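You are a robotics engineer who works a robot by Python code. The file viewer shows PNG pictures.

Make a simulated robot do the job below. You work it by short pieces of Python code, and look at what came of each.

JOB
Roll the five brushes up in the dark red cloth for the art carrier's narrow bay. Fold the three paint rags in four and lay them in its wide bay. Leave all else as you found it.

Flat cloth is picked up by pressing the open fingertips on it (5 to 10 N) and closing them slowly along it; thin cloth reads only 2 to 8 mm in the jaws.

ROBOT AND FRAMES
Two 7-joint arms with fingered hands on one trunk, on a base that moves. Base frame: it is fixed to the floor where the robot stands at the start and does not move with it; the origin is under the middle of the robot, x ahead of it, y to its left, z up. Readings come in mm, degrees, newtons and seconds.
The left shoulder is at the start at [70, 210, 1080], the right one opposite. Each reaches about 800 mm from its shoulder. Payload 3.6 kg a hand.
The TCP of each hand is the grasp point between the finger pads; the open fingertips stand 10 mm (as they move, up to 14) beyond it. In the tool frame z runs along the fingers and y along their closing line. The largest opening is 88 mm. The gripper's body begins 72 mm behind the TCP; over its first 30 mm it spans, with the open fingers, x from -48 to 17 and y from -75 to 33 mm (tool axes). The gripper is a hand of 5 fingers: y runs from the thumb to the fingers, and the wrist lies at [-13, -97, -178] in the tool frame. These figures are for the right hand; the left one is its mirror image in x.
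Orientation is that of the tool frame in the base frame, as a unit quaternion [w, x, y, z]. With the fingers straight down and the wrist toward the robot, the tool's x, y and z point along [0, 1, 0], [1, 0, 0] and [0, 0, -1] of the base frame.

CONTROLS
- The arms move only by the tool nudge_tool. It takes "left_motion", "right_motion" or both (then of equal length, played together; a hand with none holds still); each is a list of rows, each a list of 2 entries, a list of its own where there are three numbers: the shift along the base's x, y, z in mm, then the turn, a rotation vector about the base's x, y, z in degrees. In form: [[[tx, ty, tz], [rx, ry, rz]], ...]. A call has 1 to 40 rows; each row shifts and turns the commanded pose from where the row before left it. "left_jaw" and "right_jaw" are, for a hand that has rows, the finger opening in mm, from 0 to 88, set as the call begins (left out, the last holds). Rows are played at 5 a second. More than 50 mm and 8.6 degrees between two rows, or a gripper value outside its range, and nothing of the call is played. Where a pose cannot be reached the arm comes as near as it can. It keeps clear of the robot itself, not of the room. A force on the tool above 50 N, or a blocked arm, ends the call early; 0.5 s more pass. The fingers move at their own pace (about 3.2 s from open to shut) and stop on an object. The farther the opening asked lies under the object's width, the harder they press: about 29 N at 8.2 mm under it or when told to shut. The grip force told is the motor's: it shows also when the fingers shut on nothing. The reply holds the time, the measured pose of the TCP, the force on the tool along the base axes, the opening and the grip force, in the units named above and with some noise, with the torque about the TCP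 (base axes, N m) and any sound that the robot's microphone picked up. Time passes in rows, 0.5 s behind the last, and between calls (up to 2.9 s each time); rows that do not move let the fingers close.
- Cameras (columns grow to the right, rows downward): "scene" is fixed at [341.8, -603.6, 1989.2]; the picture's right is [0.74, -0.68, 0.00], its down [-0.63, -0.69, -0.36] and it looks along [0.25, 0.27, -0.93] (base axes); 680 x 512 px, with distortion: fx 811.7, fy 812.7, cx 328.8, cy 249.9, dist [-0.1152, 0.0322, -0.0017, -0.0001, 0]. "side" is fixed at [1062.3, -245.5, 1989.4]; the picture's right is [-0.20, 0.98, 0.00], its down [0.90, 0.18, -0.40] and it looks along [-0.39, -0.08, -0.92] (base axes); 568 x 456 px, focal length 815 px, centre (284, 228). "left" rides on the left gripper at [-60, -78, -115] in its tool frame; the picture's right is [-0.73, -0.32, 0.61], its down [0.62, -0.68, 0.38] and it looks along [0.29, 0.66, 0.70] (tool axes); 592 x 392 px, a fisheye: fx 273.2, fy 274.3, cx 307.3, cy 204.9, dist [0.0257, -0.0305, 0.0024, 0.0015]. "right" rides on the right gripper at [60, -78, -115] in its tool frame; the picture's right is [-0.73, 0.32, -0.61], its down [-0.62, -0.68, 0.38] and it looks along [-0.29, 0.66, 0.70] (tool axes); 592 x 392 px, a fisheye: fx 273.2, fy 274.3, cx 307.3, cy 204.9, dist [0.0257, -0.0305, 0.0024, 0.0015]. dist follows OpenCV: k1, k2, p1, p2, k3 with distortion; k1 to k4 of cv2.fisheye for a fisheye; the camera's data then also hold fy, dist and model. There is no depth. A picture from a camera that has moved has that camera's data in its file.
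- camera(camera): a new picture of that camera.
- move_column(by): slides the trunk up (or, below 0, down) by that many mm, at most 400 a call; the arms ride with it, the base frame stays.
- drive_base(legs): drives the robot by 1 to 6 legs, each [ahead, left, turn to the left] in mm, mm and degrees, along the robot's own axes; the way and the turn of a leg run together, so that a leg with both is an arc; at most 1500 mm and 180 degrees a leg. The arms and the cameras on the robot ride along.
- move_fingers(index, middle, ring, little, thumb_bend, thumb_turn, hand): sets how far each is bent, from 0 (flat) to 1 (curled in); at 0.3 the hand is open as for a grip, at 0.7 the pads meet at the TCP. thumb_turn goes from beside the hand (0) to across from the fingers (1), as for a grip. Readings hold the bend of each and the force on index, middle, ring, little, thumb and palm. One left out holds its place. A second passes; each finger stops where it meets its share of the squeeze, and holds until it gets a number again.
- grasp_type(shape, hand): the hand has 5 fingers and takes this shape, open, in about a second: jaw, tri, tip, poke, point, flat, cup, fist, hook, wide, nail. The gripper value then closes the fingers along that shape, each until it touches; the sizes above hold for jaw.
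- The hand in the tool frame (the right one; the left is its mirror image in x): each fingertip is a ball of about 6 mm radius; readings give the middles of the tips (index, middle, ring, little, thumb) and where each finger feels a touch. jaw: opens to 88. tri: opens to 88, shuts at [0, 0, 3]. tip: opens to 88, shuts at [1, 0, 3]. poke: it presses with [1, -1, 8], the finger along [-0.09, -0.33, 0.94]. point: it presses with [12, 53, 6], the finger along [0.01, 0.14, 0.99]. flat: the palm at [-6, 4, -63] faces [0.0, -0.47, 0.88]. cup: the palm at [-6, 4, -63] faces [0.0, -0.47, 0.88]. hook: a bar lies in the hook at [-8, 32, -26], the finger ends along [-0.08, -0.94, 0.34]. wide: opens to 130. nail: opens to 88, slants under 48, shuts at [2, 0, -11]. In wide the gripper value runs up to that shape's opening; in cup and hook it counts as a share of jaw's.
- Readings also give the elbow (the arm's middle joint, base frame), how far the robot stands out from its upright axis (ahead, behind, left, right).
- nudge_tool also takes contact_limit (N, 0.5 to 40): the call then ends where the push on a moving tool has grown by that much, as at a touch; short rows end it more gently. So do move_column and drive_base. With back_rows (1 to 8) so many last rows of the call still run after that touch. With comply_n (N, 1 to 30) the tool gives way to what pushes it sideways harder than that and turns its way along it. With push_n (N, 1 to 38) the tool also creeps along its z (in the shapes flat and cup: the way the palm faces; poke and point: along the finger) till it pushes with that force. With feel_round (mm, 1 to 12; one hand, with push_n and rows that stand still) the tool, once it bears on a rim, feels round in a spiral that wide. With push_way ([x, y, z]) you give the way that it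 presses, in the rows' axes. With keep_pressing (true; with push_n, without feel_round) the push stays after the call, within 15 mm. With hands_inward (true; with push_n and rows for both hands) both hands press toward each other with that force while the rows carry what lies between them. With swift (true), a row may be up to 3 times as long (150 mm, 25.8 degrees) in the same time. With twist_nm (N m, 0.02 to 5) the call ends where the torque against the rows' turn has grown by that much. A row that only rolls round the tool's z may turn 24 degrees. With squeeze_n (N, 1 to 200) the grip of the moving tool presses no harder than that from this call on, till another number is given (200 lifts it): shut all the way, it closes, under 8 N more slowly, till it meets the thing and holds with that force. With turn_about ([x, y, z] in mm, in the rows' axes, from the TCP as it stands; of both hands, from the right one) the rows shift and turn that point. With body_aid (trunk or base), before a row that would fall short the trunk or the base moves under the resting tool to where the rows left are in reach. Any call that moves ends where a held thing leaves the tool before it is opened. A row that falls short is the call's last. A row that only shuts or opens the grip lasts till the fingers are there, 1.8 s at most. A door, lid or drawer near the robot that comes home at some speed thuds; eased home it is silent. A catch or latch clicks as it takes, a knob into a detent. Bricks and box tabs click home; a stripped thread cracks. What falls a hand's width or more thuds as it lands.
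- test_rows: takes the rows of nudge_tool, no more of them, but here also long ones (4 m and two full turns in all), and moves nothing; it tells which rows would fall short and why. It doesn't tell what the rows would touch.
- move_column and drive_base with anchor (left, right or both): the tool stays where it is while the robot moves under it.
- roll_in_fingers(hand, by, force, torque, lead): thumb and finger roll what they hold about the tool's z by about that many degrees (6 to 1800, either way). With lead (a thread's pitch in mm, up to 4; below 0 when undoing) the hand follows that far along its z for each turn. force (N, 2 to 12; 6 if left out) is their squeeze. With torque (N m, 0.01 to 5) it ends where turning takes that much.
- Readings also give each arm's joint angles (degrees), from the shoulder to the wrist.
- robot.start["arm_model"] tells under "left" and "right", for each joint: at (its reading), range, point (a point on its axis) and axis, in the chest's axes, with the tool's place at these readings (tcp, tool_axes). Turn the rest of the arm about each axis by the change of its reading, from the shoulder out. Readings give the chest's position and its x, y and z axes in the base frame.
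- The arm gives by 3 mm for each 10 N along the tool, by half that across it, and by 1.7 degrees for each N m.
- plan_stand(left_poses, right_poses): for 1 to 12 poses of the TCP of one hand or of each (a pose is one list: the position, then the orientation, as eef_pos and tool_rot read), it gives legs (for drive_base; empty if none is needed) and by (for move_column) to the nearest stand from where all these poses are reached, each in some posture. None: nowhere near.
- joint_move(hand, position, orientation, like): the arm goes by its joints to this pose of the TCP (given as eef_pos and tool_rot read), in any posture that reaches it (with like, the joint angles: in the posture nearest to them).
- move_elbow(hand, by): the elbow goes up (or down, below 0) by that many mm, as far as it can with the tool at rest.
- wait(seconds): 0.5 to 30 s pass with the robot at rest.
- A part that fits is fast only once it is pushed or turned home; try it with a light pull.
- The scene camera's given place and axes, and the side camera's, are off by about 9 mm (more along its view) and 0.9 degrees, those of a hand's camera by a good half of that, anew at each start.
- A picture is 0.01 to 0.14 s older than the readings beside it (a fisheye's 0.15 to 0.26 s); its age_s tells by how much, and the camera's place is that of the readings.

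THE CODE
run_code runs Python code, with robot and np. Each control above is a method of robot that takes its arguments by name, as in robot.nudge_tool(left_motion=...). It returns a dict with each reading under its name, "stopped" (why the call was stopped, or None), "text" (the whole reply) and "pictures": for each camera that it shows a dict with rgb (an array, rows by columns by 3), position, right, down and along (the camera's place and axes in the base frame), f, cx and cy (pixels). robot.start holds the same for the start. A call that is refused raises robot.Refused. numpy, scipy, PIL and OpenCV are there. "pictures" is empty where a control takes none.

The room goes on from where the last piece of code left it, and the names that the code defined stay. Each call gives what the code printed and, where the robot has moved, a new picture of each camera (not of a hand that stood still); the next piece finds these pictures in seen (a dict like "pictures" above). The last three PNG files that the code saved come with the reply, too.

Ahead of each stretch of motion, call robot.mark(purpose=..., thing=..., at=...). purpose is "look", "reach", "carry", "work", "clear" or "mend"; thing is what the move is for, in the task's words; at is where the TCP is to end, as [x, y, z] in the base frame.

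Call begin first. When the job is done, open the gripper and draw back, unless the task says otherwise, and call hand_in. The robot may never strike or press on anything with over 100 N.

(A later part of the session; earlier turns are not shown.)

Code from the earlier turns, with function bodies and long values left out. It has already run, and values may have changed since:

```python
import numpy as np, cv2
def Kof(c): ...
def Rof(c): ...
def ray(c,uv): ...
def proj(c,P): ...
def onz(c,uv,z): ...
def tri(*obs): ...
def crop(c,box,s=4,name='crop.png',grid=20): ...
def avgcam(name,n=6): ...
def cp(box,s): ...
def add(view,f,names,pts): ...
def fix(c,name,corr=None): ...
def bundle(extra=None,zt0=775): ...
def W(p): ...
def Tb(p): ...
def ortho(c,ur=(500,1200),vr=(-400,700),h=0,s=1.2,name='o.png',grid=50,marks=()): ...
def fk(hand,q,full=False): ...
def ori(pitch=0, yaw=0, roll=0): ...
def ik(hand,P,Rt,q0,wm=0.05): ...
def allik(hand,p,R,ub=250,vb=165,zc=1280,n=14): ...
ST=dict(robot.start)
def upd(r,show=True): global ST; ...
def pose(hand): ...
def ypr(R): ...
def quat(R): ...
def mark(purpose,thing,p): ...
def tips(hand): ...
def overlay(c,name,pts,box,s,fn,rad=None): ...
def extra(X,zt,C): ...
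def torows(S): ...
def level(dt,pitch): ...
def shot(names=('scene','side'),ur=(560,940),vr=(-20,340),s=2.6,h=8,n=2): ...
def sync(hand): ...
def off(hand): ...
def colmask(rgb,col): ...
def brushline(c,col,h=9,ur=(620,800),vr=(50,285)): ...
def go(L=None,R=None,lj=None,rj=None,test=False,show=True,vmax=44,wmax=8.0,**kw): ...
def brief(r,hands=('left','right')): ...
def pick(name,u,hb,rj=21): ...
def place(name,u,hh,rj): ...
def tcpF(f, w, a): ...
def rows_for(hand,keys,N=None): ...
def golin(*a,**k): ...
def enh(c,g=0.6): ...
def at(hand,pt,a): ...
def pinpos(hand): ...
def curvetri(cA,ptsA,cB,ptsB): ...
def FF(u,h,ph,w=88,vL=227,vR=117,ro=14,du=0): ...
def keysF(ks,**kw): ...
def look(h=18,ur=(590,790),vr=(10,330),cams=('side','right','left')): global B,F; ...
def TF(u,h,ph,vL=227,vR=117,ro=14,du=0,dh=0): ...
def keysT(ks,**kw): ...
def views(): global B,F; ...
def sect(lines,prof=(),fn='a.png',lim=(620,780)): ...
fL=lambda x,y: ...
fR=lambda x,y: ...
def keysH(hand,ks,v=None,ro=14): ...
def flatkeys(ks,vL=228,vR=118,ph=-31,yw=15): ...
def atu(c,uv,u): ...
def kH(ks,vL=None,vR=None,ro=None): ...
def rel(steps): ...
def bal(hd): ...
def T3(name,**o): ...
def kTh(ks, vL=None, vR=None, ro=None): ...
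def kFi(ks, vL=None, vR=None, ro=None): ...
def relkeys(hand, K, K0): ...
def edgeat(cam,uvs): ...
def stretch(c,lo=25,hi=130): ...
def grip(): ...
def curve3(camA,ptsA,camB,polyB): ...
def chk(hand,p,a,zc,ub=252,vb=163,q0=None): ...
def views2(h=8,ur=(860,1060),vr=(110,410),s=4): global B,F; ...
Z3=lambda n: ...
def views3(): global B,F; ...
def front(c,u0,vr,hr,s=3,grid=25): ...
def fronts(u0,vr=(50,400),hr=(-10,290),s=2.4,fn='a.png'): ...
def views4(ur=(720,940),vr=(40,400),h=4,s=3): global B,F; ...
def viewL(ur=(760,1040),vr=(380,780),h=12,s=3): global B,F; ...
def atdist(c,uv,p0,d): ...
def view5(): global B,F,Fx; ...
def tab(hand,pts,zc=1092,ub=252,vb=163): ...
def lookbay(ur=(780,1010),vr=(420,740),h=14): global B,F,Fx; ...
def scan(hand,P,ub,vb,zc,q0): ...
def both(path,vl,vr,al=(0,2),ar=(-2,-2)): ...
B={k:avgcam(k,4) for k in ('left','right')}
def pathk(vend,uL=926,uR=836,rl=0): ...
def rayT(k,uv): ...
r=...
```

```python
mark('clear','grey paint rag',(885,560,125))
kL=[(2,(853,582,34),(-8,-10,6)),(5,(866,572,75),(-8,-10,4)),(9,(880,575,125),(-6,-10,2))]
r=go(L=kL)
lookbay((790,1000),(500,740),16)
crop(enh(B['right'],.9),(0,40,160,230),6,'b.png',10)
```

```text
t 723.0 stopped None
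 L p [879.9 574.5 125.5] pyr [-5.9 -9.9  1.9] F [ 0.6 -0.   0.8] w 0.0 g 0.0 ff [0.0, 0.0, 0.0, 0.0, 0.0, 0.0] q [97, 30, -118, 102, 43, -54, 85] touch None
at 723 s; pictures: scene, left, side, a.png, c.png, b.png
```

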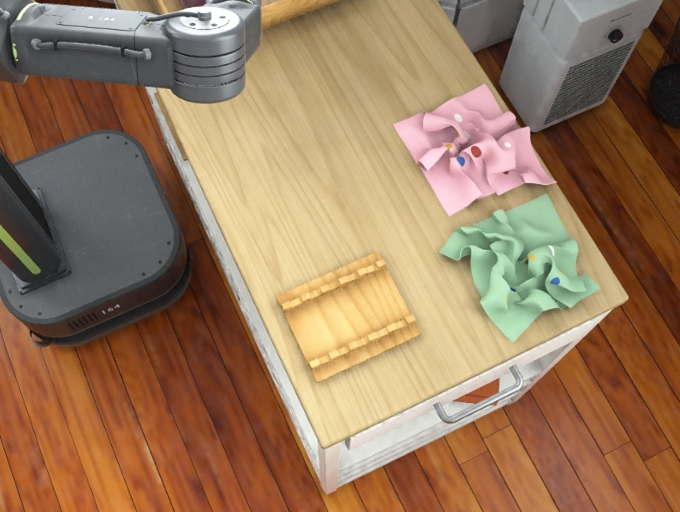

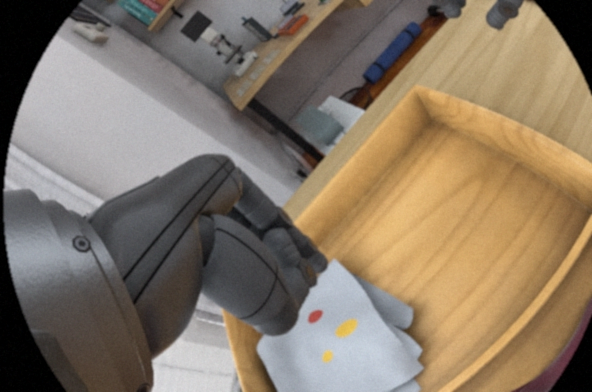

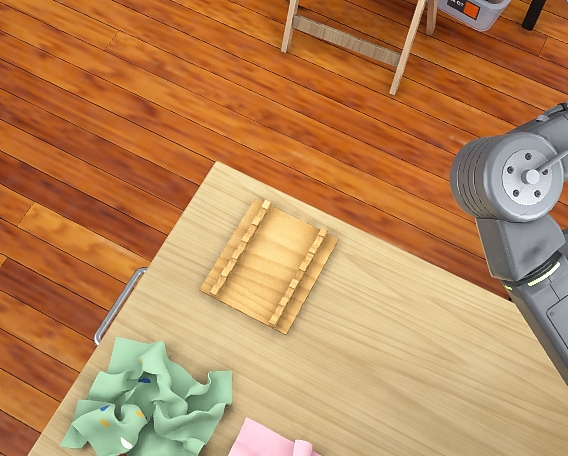

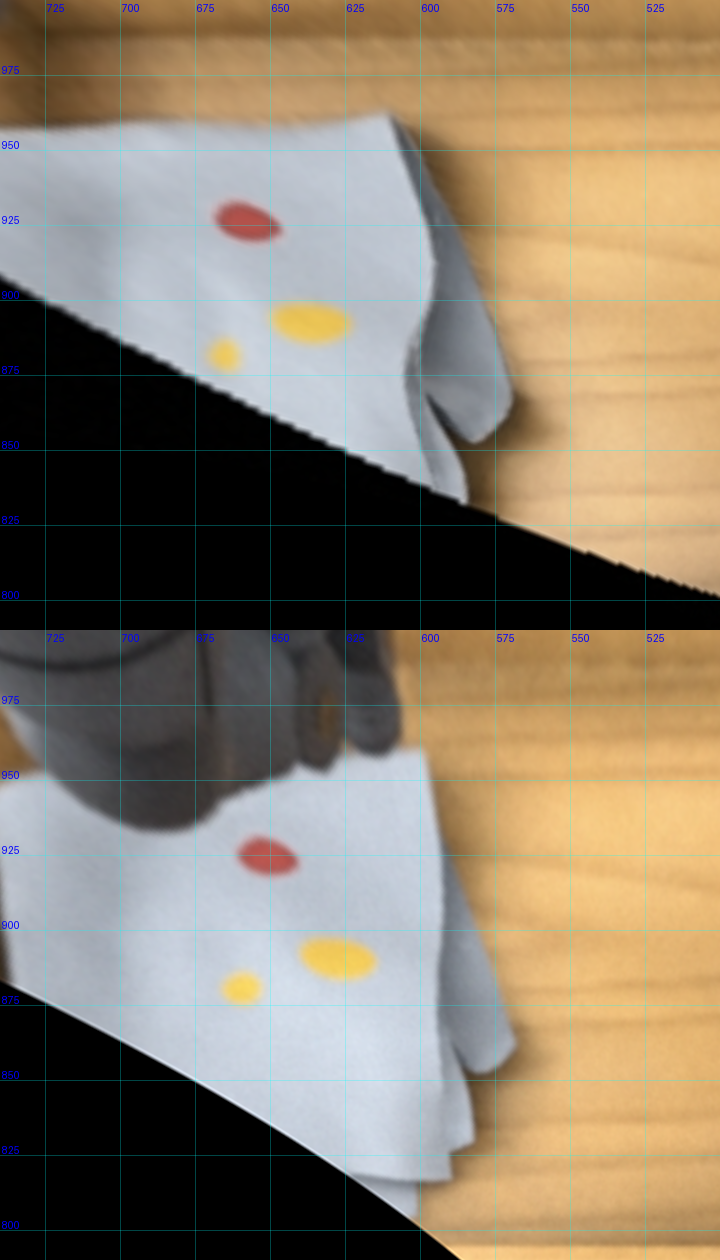

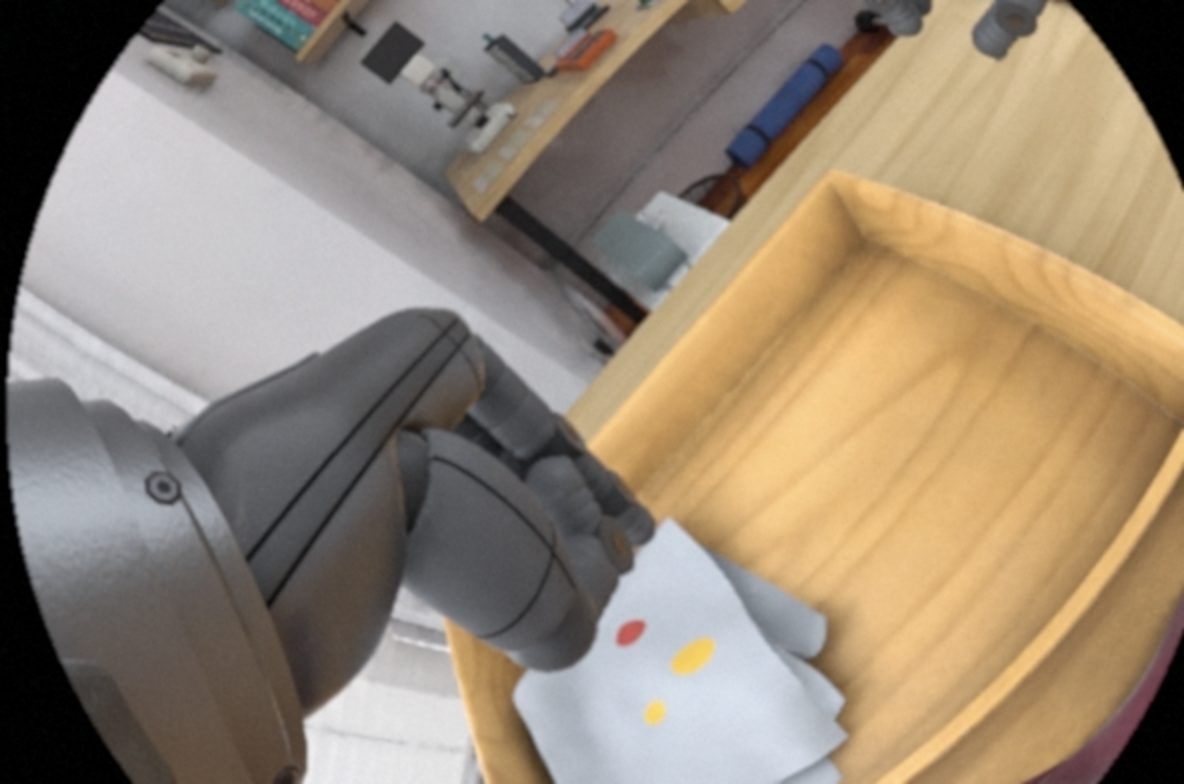

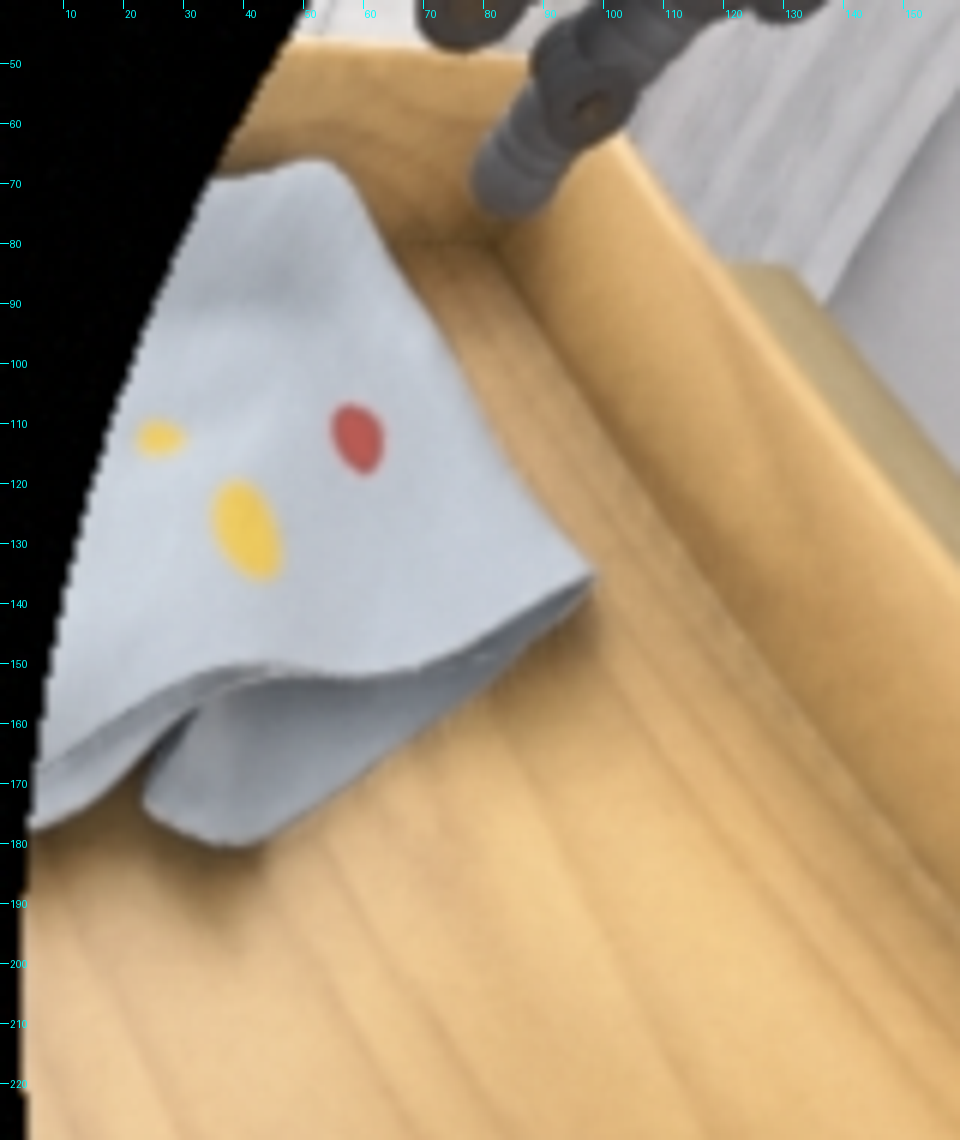

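```python
mark('reach','pink paint rag',(880,130,125))
r=robot.grasp_type(shape='jaw',hand='left'); upd(r,False)
r=robot.drive_base(legs=[[0,-445,0]]); upd(r); sync('left'); sync('right')
print(r['stopped'],ST['robot x, y, heading'],Tb(ST['chest position']))
print(np.array(ST['right_fingertips']))
views4((860,1120),(-150,200),3,3)
```

```text
t 726.9 stopped None
 L p [879.9 133.1 125.3] pyr [-5.9 -9.7  1.8] F [ 0.2 -0.2  0.7] w 81.8 g 0.0 ff [0.0, 0.0, 0.0, 0.1, 0.1, 0.0] q [97, 30, -118, 102, 43, -53, 85] touch None
 R p [899.8 -57.9 140.4] pyr [-25.   14.1   0. ] F [-0.2 -0.7  0.4] w 15.4 g 0.0 ff [0.0, 0.1, 0.0, 0.0, 0.0, 0.0] q [97, 40, -123, 108, 8, -47, 105] touch None
None [297.4, -39.7, -16.9] [301.3  55.1 392.7]
[[  4.7  13.4   2. ]
 [ -8.2  14.5   4.2]
 [-22.8  15.2   0. ]
 [-35.7  15.4 -10.2]
 [  0.1 -15.1   3. ]]
at 728 s; pictures: scene, right, left, side, c.png, b.png, a.png
```

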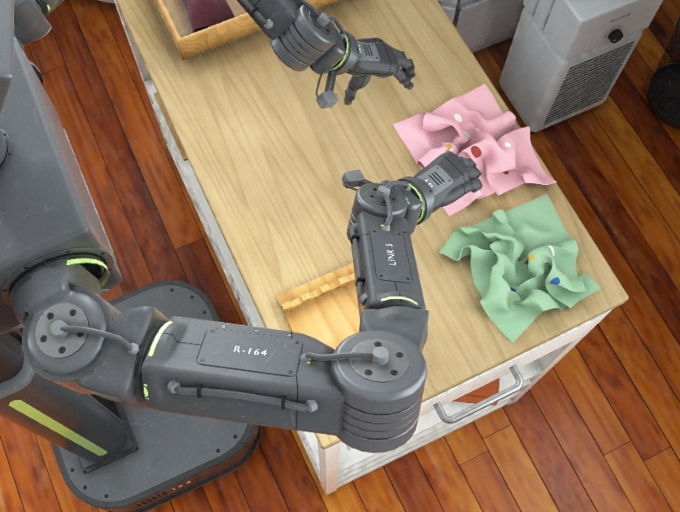

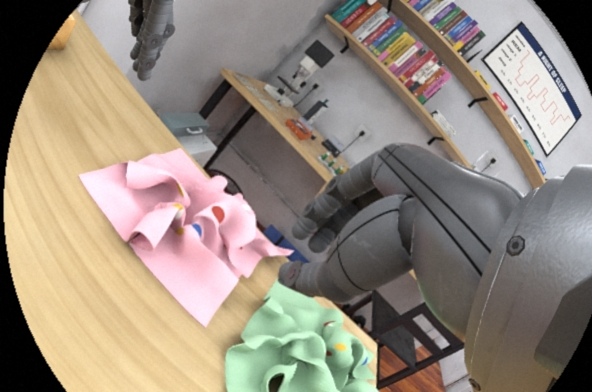

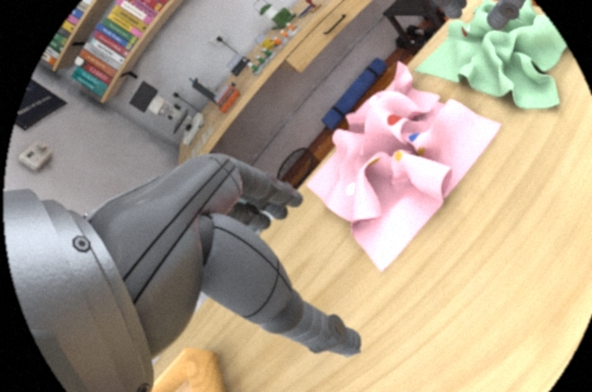

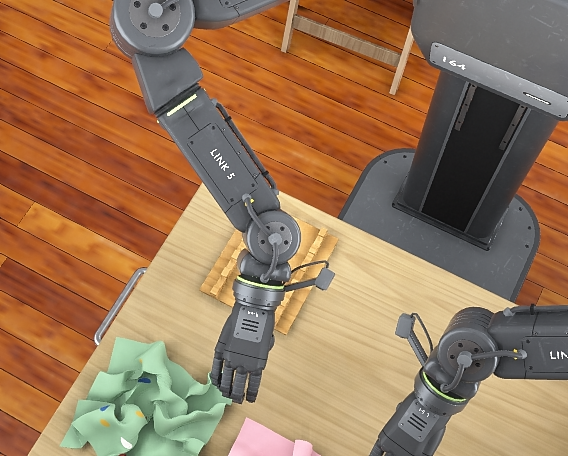

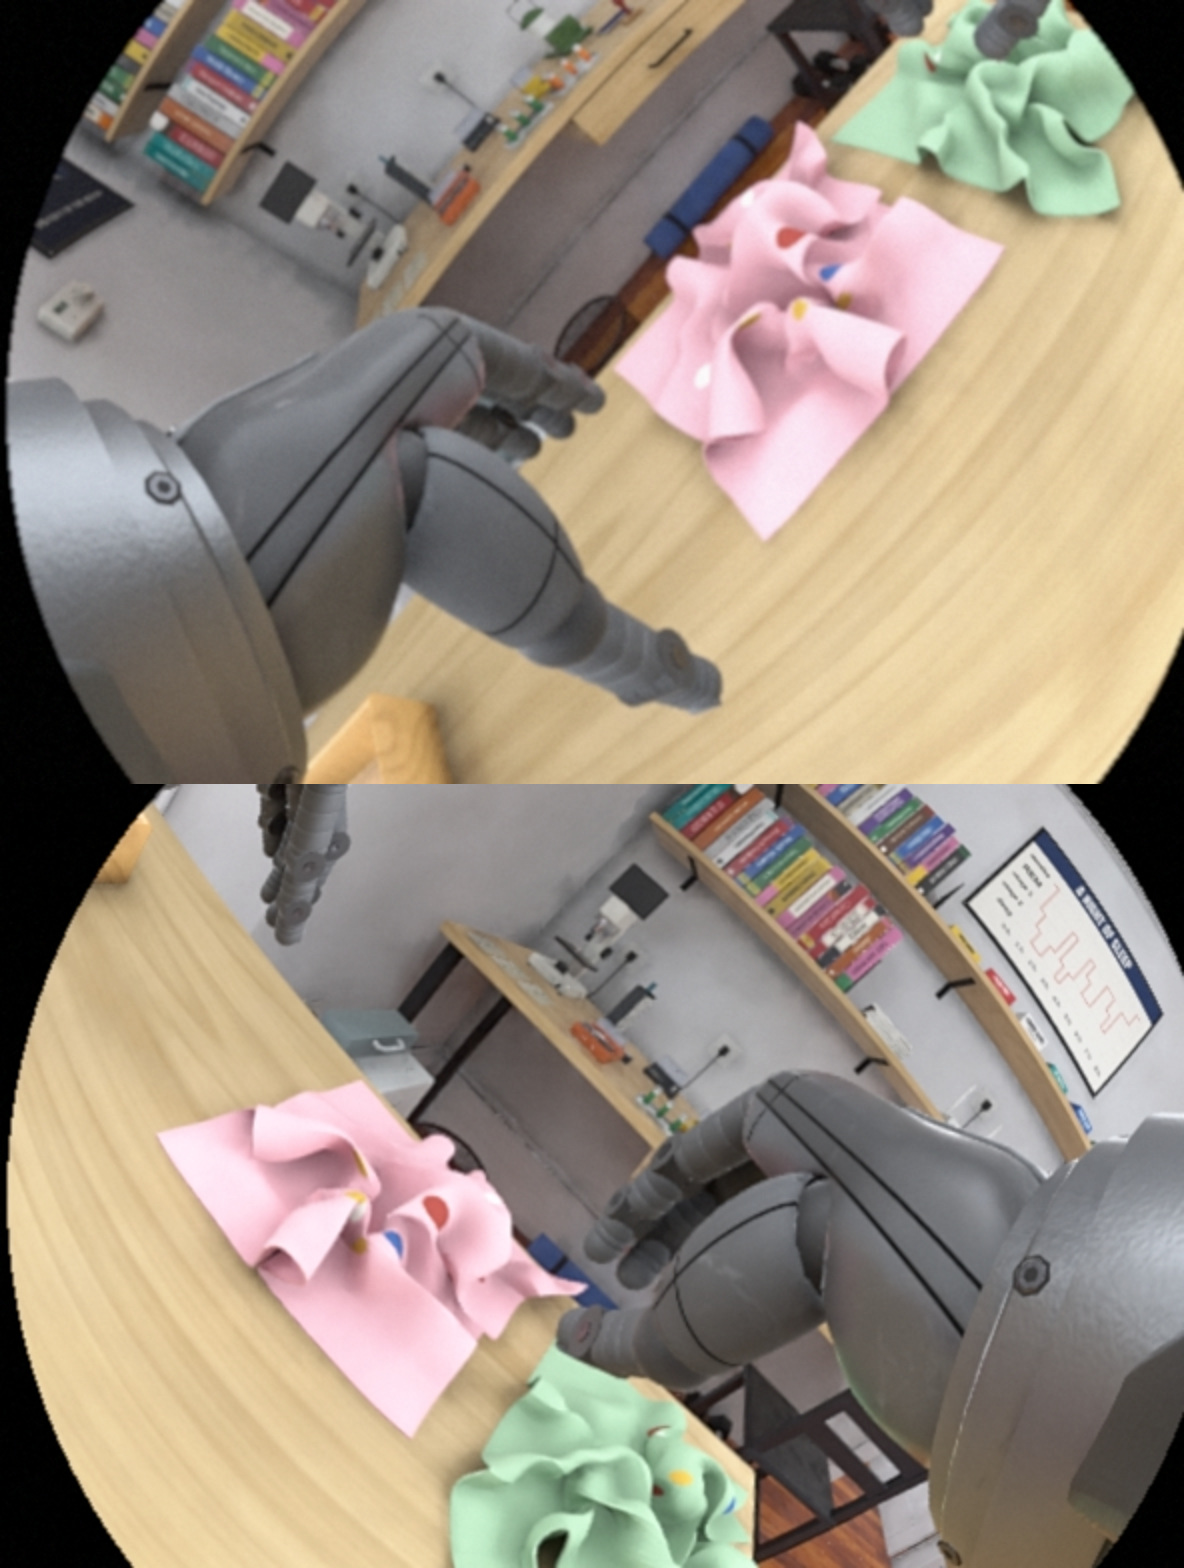

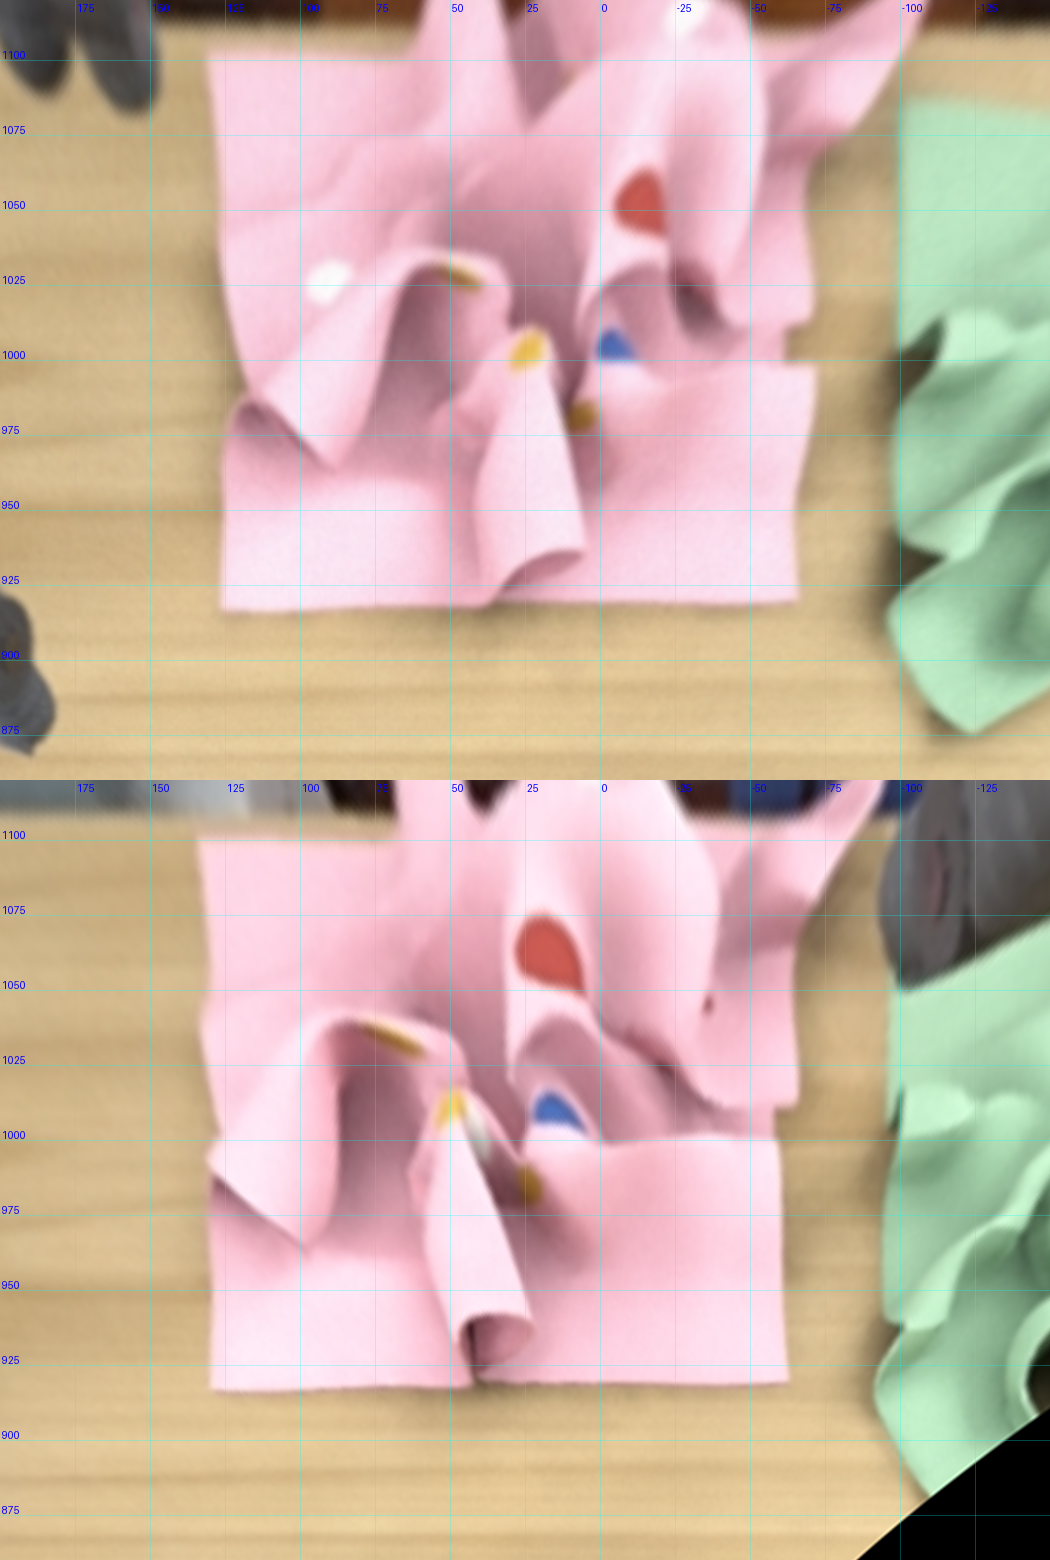

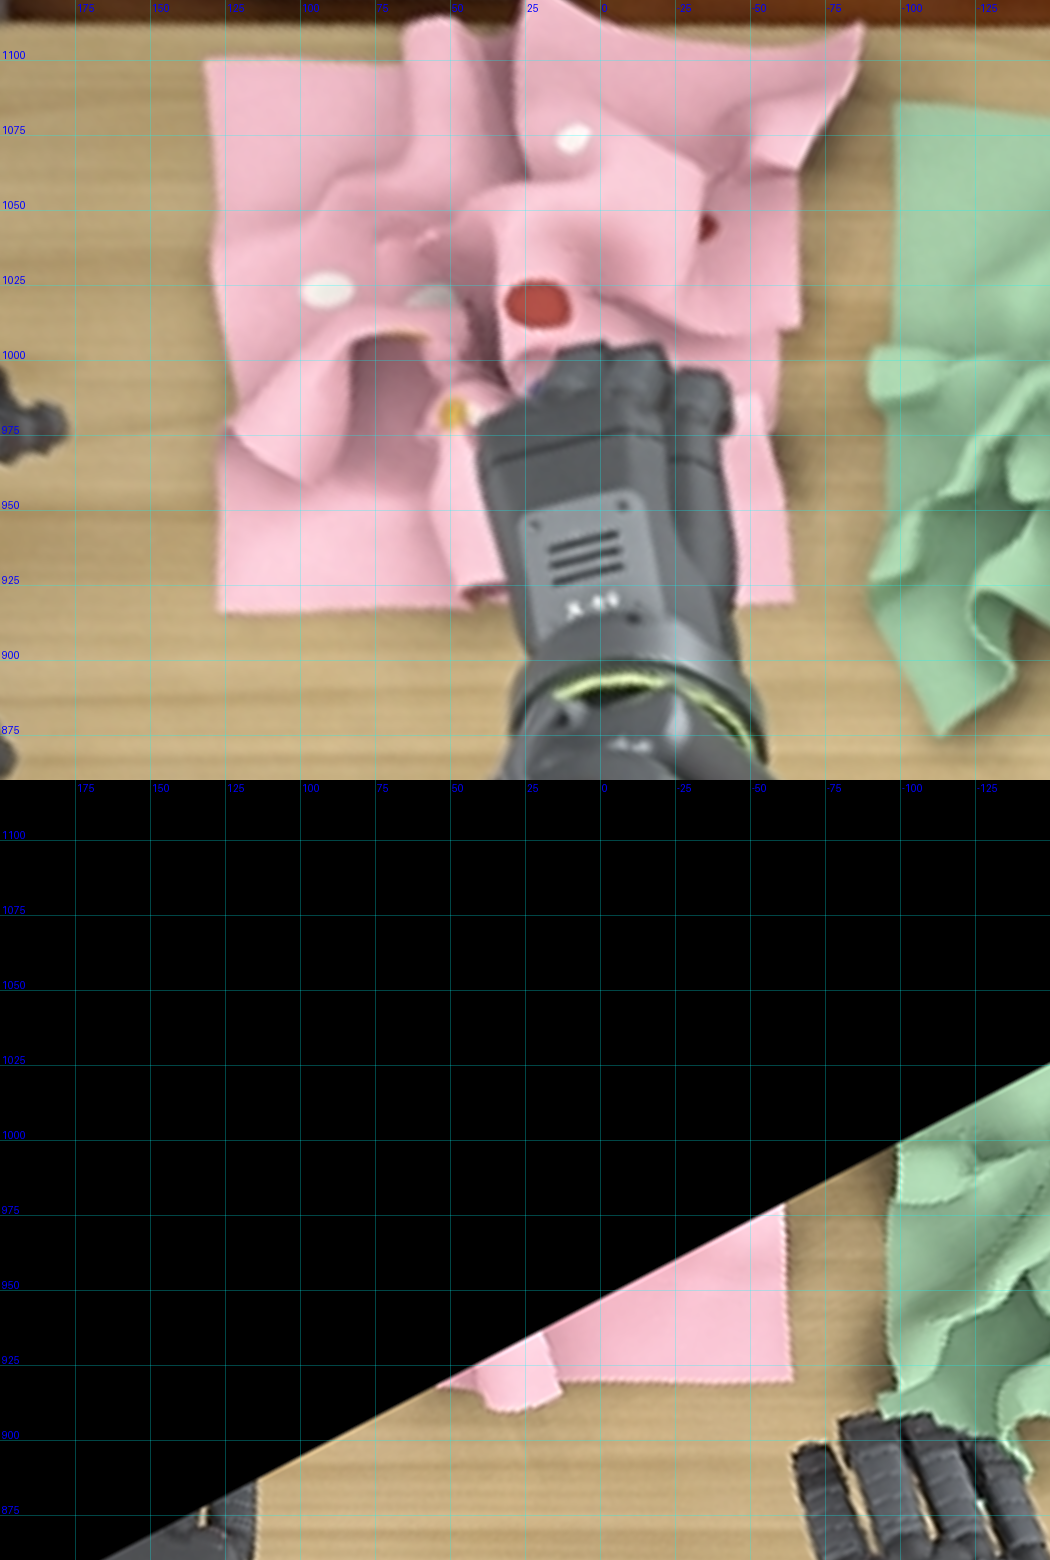

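```python
def tcp_from_thumb(th,a,w):
    return np.array(th,float)-ori(*a)@np.array([0,-(w/2+7),3.0+ (1.5 if w>30 else 0)])
aL=(-22,-13,0); aR=(-22,13,0)
pL=tcp_from_thumb((923,105,13),aL,16); pR=tcp_from_thumb((926,-42,13),aR,16); print(pL,pR)
mark('reach','pink paint rag',pL)
kL=[(5,(902,120,92),(-13,-11,1)),(10,pL+[-6,2,30],(-20,-13,0)),(14,pL,aL)]
kR=[(5,(914,-50,100),(-24,14,0)),(10,pR+[-6,-1,30],(-22,13,0)),(14,pR,aR)]
t=go(L=kL,R=kR,test=True)
if 'every row' in t['text']:
    r=go(L=kL,R=kR,lj=16)
    r=robot.nudge_tool(left_motion=rel([(0,0,-1.5)]*2)+Z3(3),right_motion=rel([(0,0,-1.5)]*2)+Z3(3),push_n=5,push_way=[0,0,-1]); upd(r); sync('left'); sync('right')
print(tips('left').round(1),tips('right').round(1))
views4((860,1060),(-150,200),3,3)
```

```text
[935.5 102.1  21.4] [938.5 -39.1  21.4]
14 every row is in reach
left fingertips at the last pose, as now bent (base frame): [[960.0, -210.0, 834.0], [968.0, -199.0, 834.0], [974.0, -186.0, 837.0], [973.0, -170.0, 850.0], [883.0, -159.0, 798.0]]
right fingertips at the last pose, as now bent (base frame): [[898.0, -314.0, 820.0], [897.0, -328.0, 819.0], [896.0, -342.0, 823.0], [892.0, -355.0, 833.0], [871.0, -317.0, 809.0]]
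t 731.6 stopped None
 L p [935.   99.8  21.3] pyr [-21.7 -12.8   0. ] F [0.7 0.8 1. ] w 17.5 g 0.0 ff [0.1, 0.0, 0.0, 0.1, 0.0, 0.0] q [75, 22, -114, 80, 4, -43, 103] touch None
 R p [938.3 -41.   21.4] pyr [-22.   12.9   0.5] F [-0.8 -1.1  0.4] w 15.4 g 0.0 ff [0.0, 0.0, 0.0, 0.0, 0.0, 0.1] q [80, 28, -121, 83, 0, -39, 112] touch None
t 733.2 stopped None
 L p [935.1 100.1  20.1] pyr [-21.8 -12.9   0.1] F [0.4 0.8 5.7] w 16.8 g 0.1 ff [0.1, 0.0, 0.0, 0.0, 0.0, 0.0] q [75, 22, -113, 80, 4, -43, 103] touch None
 R p [937.6 -41.1  19.2] pyr [-22.   12.9   0.4] F [-0.3 -0.8  5.1] w 16.6 g 0.0 ff [0.1, 0.1, 0.0, 0.0, 0.0, 0.0] q [79, 27, -120, 82, -1, -39, 111] touch None
[[947.5  92.4  22.6]
 [951.4 105.3  22.9]
 [952.8 119.9  25.3]
 [953.6 132.8  35.5]
 [924.5 103.5  13.2]] [[949.4 -33.6  22.4]
 [954.1 -45.8  20.7]
 [956.5 -60.2  24.8]
 [955.9 -73.7  34.2]
 [926.5 -43.6  12.5]]
at 733 s; pictures: scene, right, left, side, c.png, b.png, a.png
```

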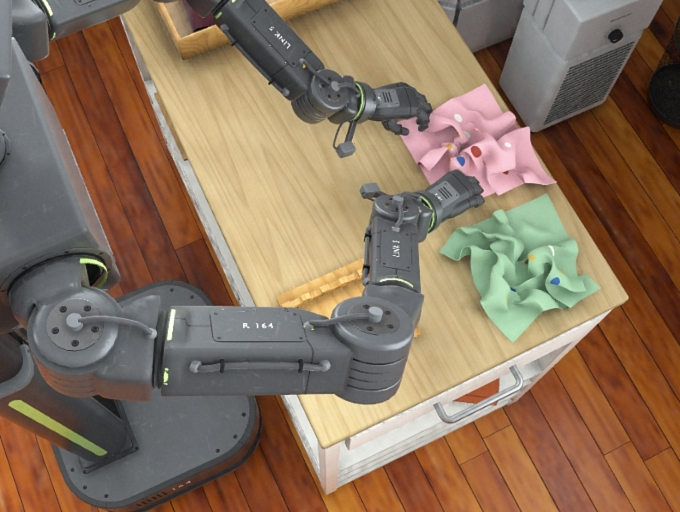

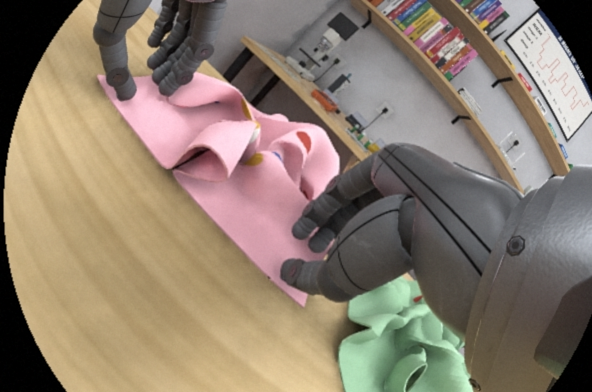

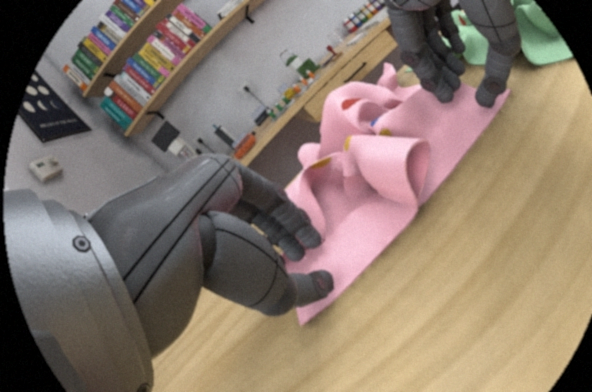

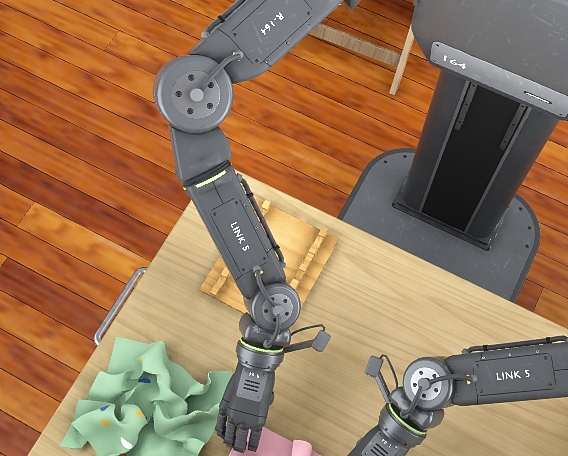

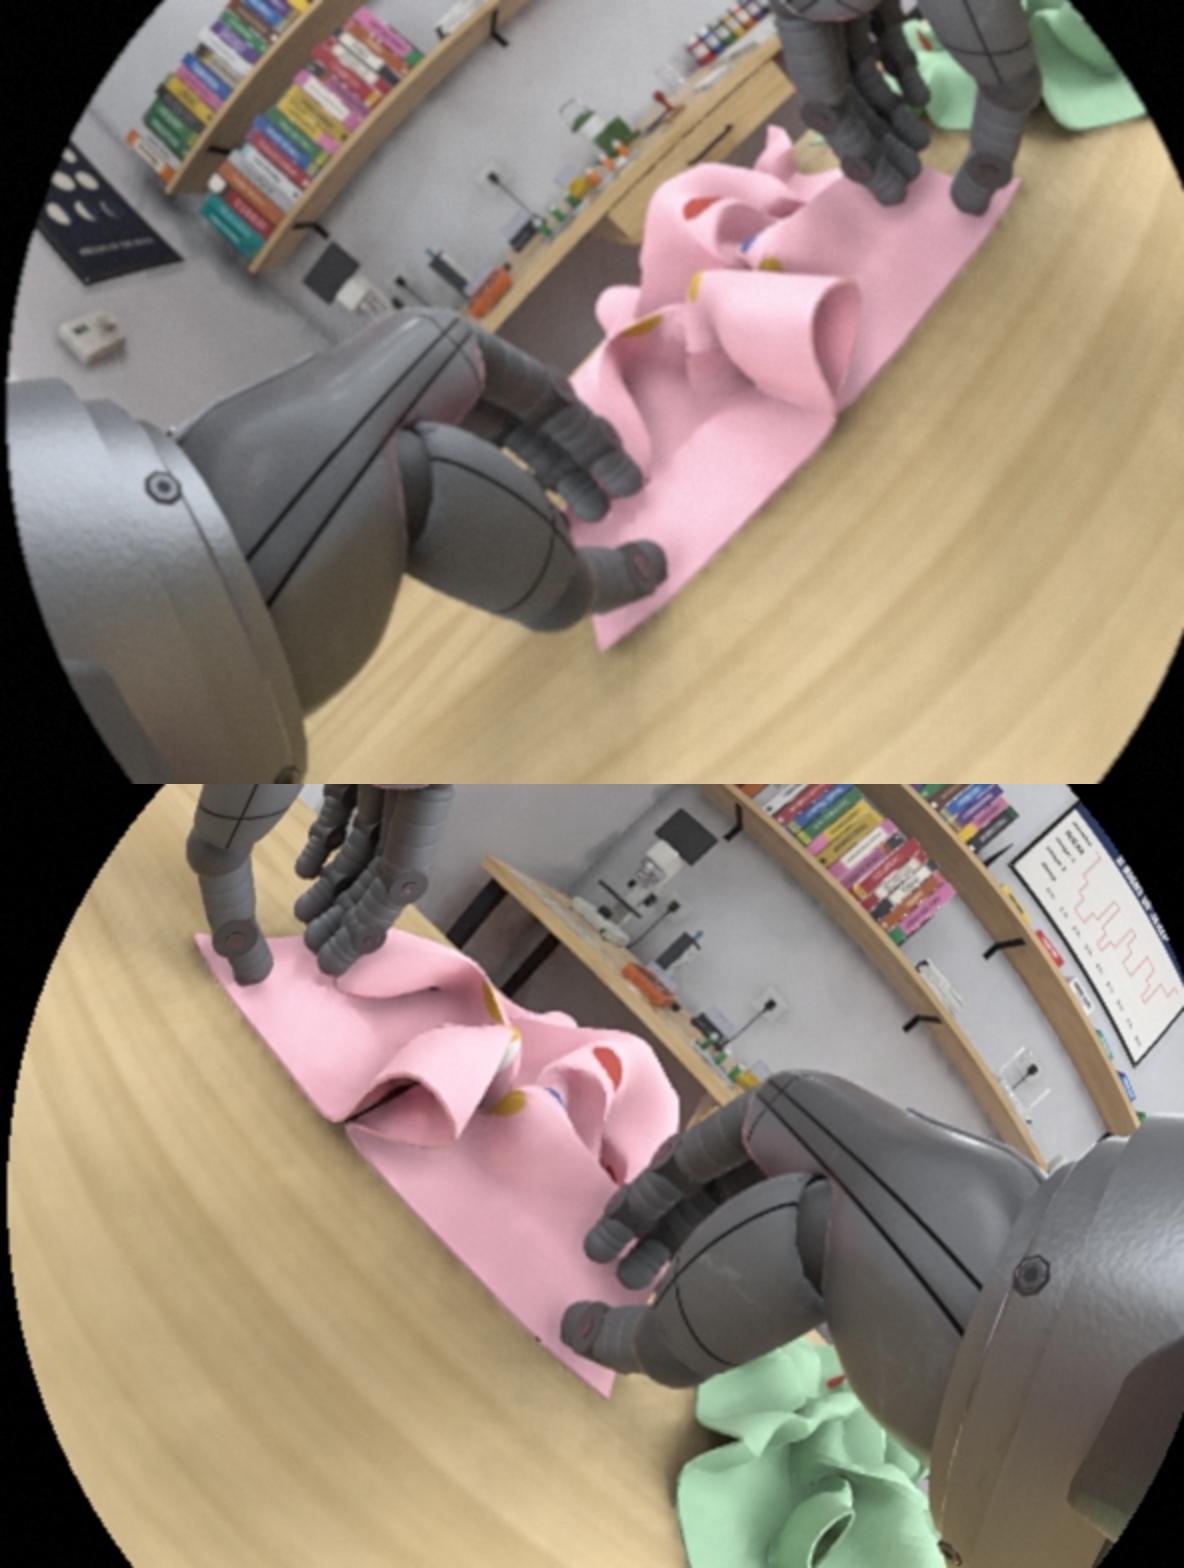

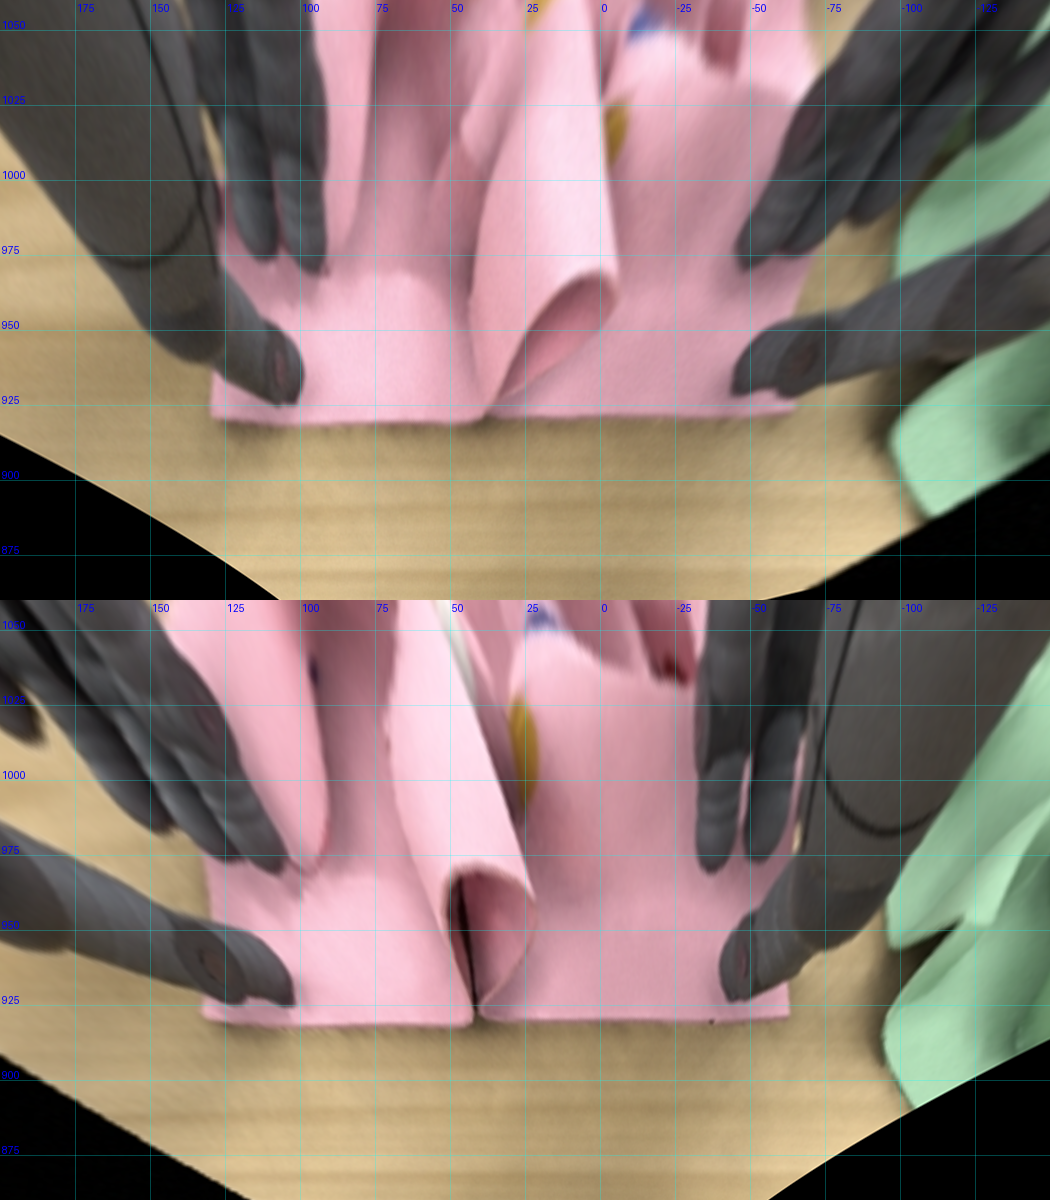

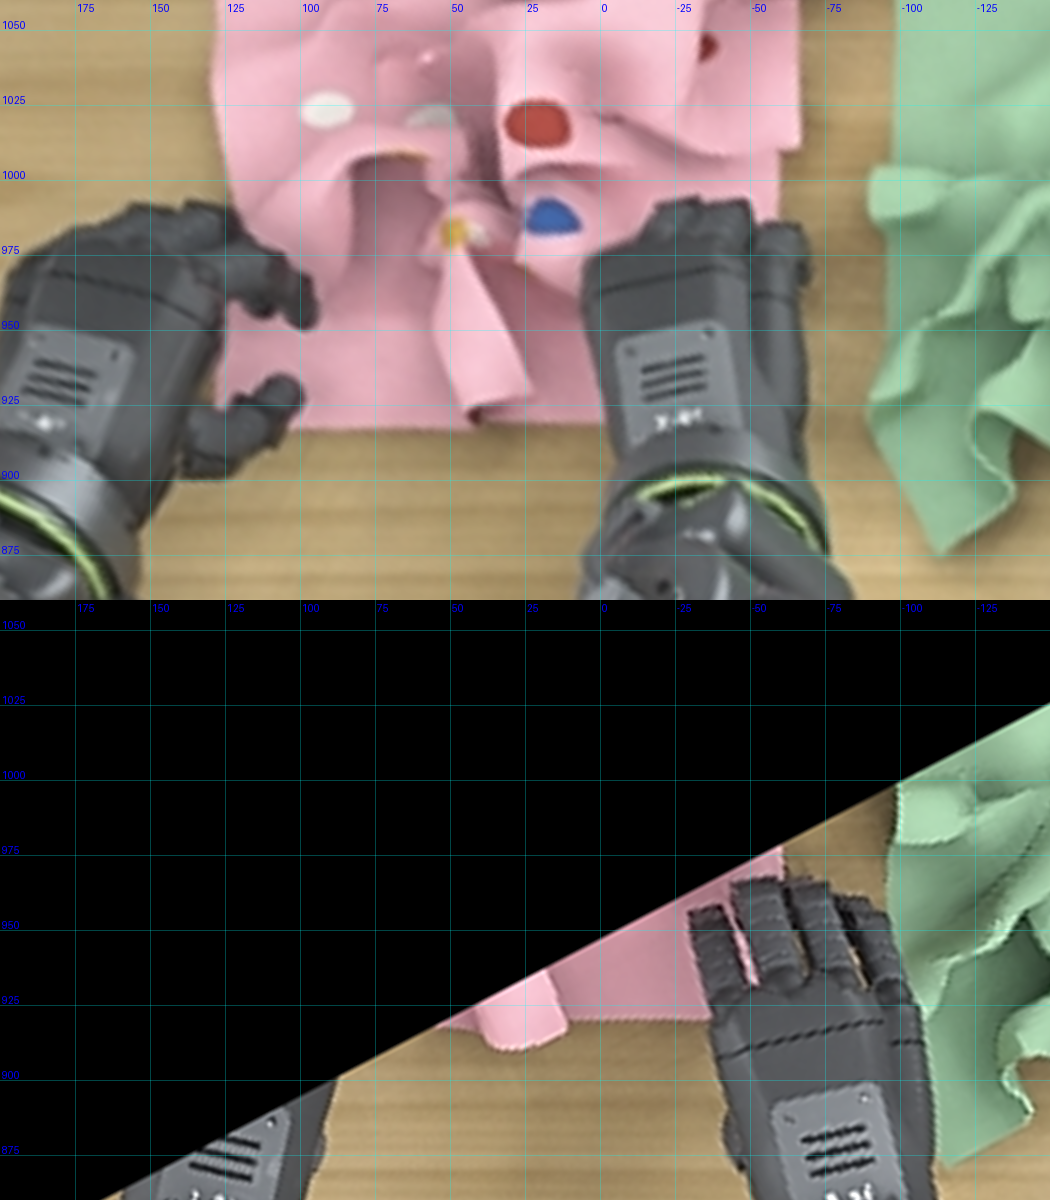

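```python
mark('work','pink paint rag',(862,158,20))
prof=np.array([.04,.08,.11,.125,.13,.13,.125,.11,.09,.06]); prof/=prof.sum()
dL=np.array([-74,60,0.]); dR=np.array([-76,-2,0.])
r=robot.nudge_tool(left_motion=rel([dL*p for p in prof]),right_motion=rel([dR*p for p in prof]),push_n=5,push_way=[0,0,-1]); upd(r); sync('left'); sync('right')
print(tips('left').round(1),tips('right').round(1))
views4((800,1120),(-150,230),3,2.6)
```

```text
t 735.7 stopped None
 L p [861.2 160.   20.9] pyr [-21.8 -13.    0.1] F [ 2.  -0.2  5.8] w 19.2 g 0.0 ff [0.0, 0.0, 0.0, 0.1, 0.1, 0.1] q [72, 39, -113, 102, -6, -50, 104] touch None
 R p [862.8 -42.9  20.7] pyr [-22.1  12.8   0.5] F [ 1.6 -0.4  6.5] w 15.1 g 0.1 ff [0.1, 0.0, 0.1, 0.0, 0.0, 0.0] q [76, 35, -119, 101, -6, -51, 110] touch None
[[873.5 152.3  23.4]
 [877.5 165.2  23.7]
 [878.9 179.8  26.1]
 [879.8 192.7  36.3]
 [847.5 163.3  12.9]] [[874.6 -35.4  23.9]
 [879.3 -47.5  22.2]
 [881.6 -62.   26.2]
 [881.  -75.4  35.7]
 [850.8 -45.7  11.9]]
at 736 s; pictures: scene, right, left, side, c.png, b.png, a.png
```

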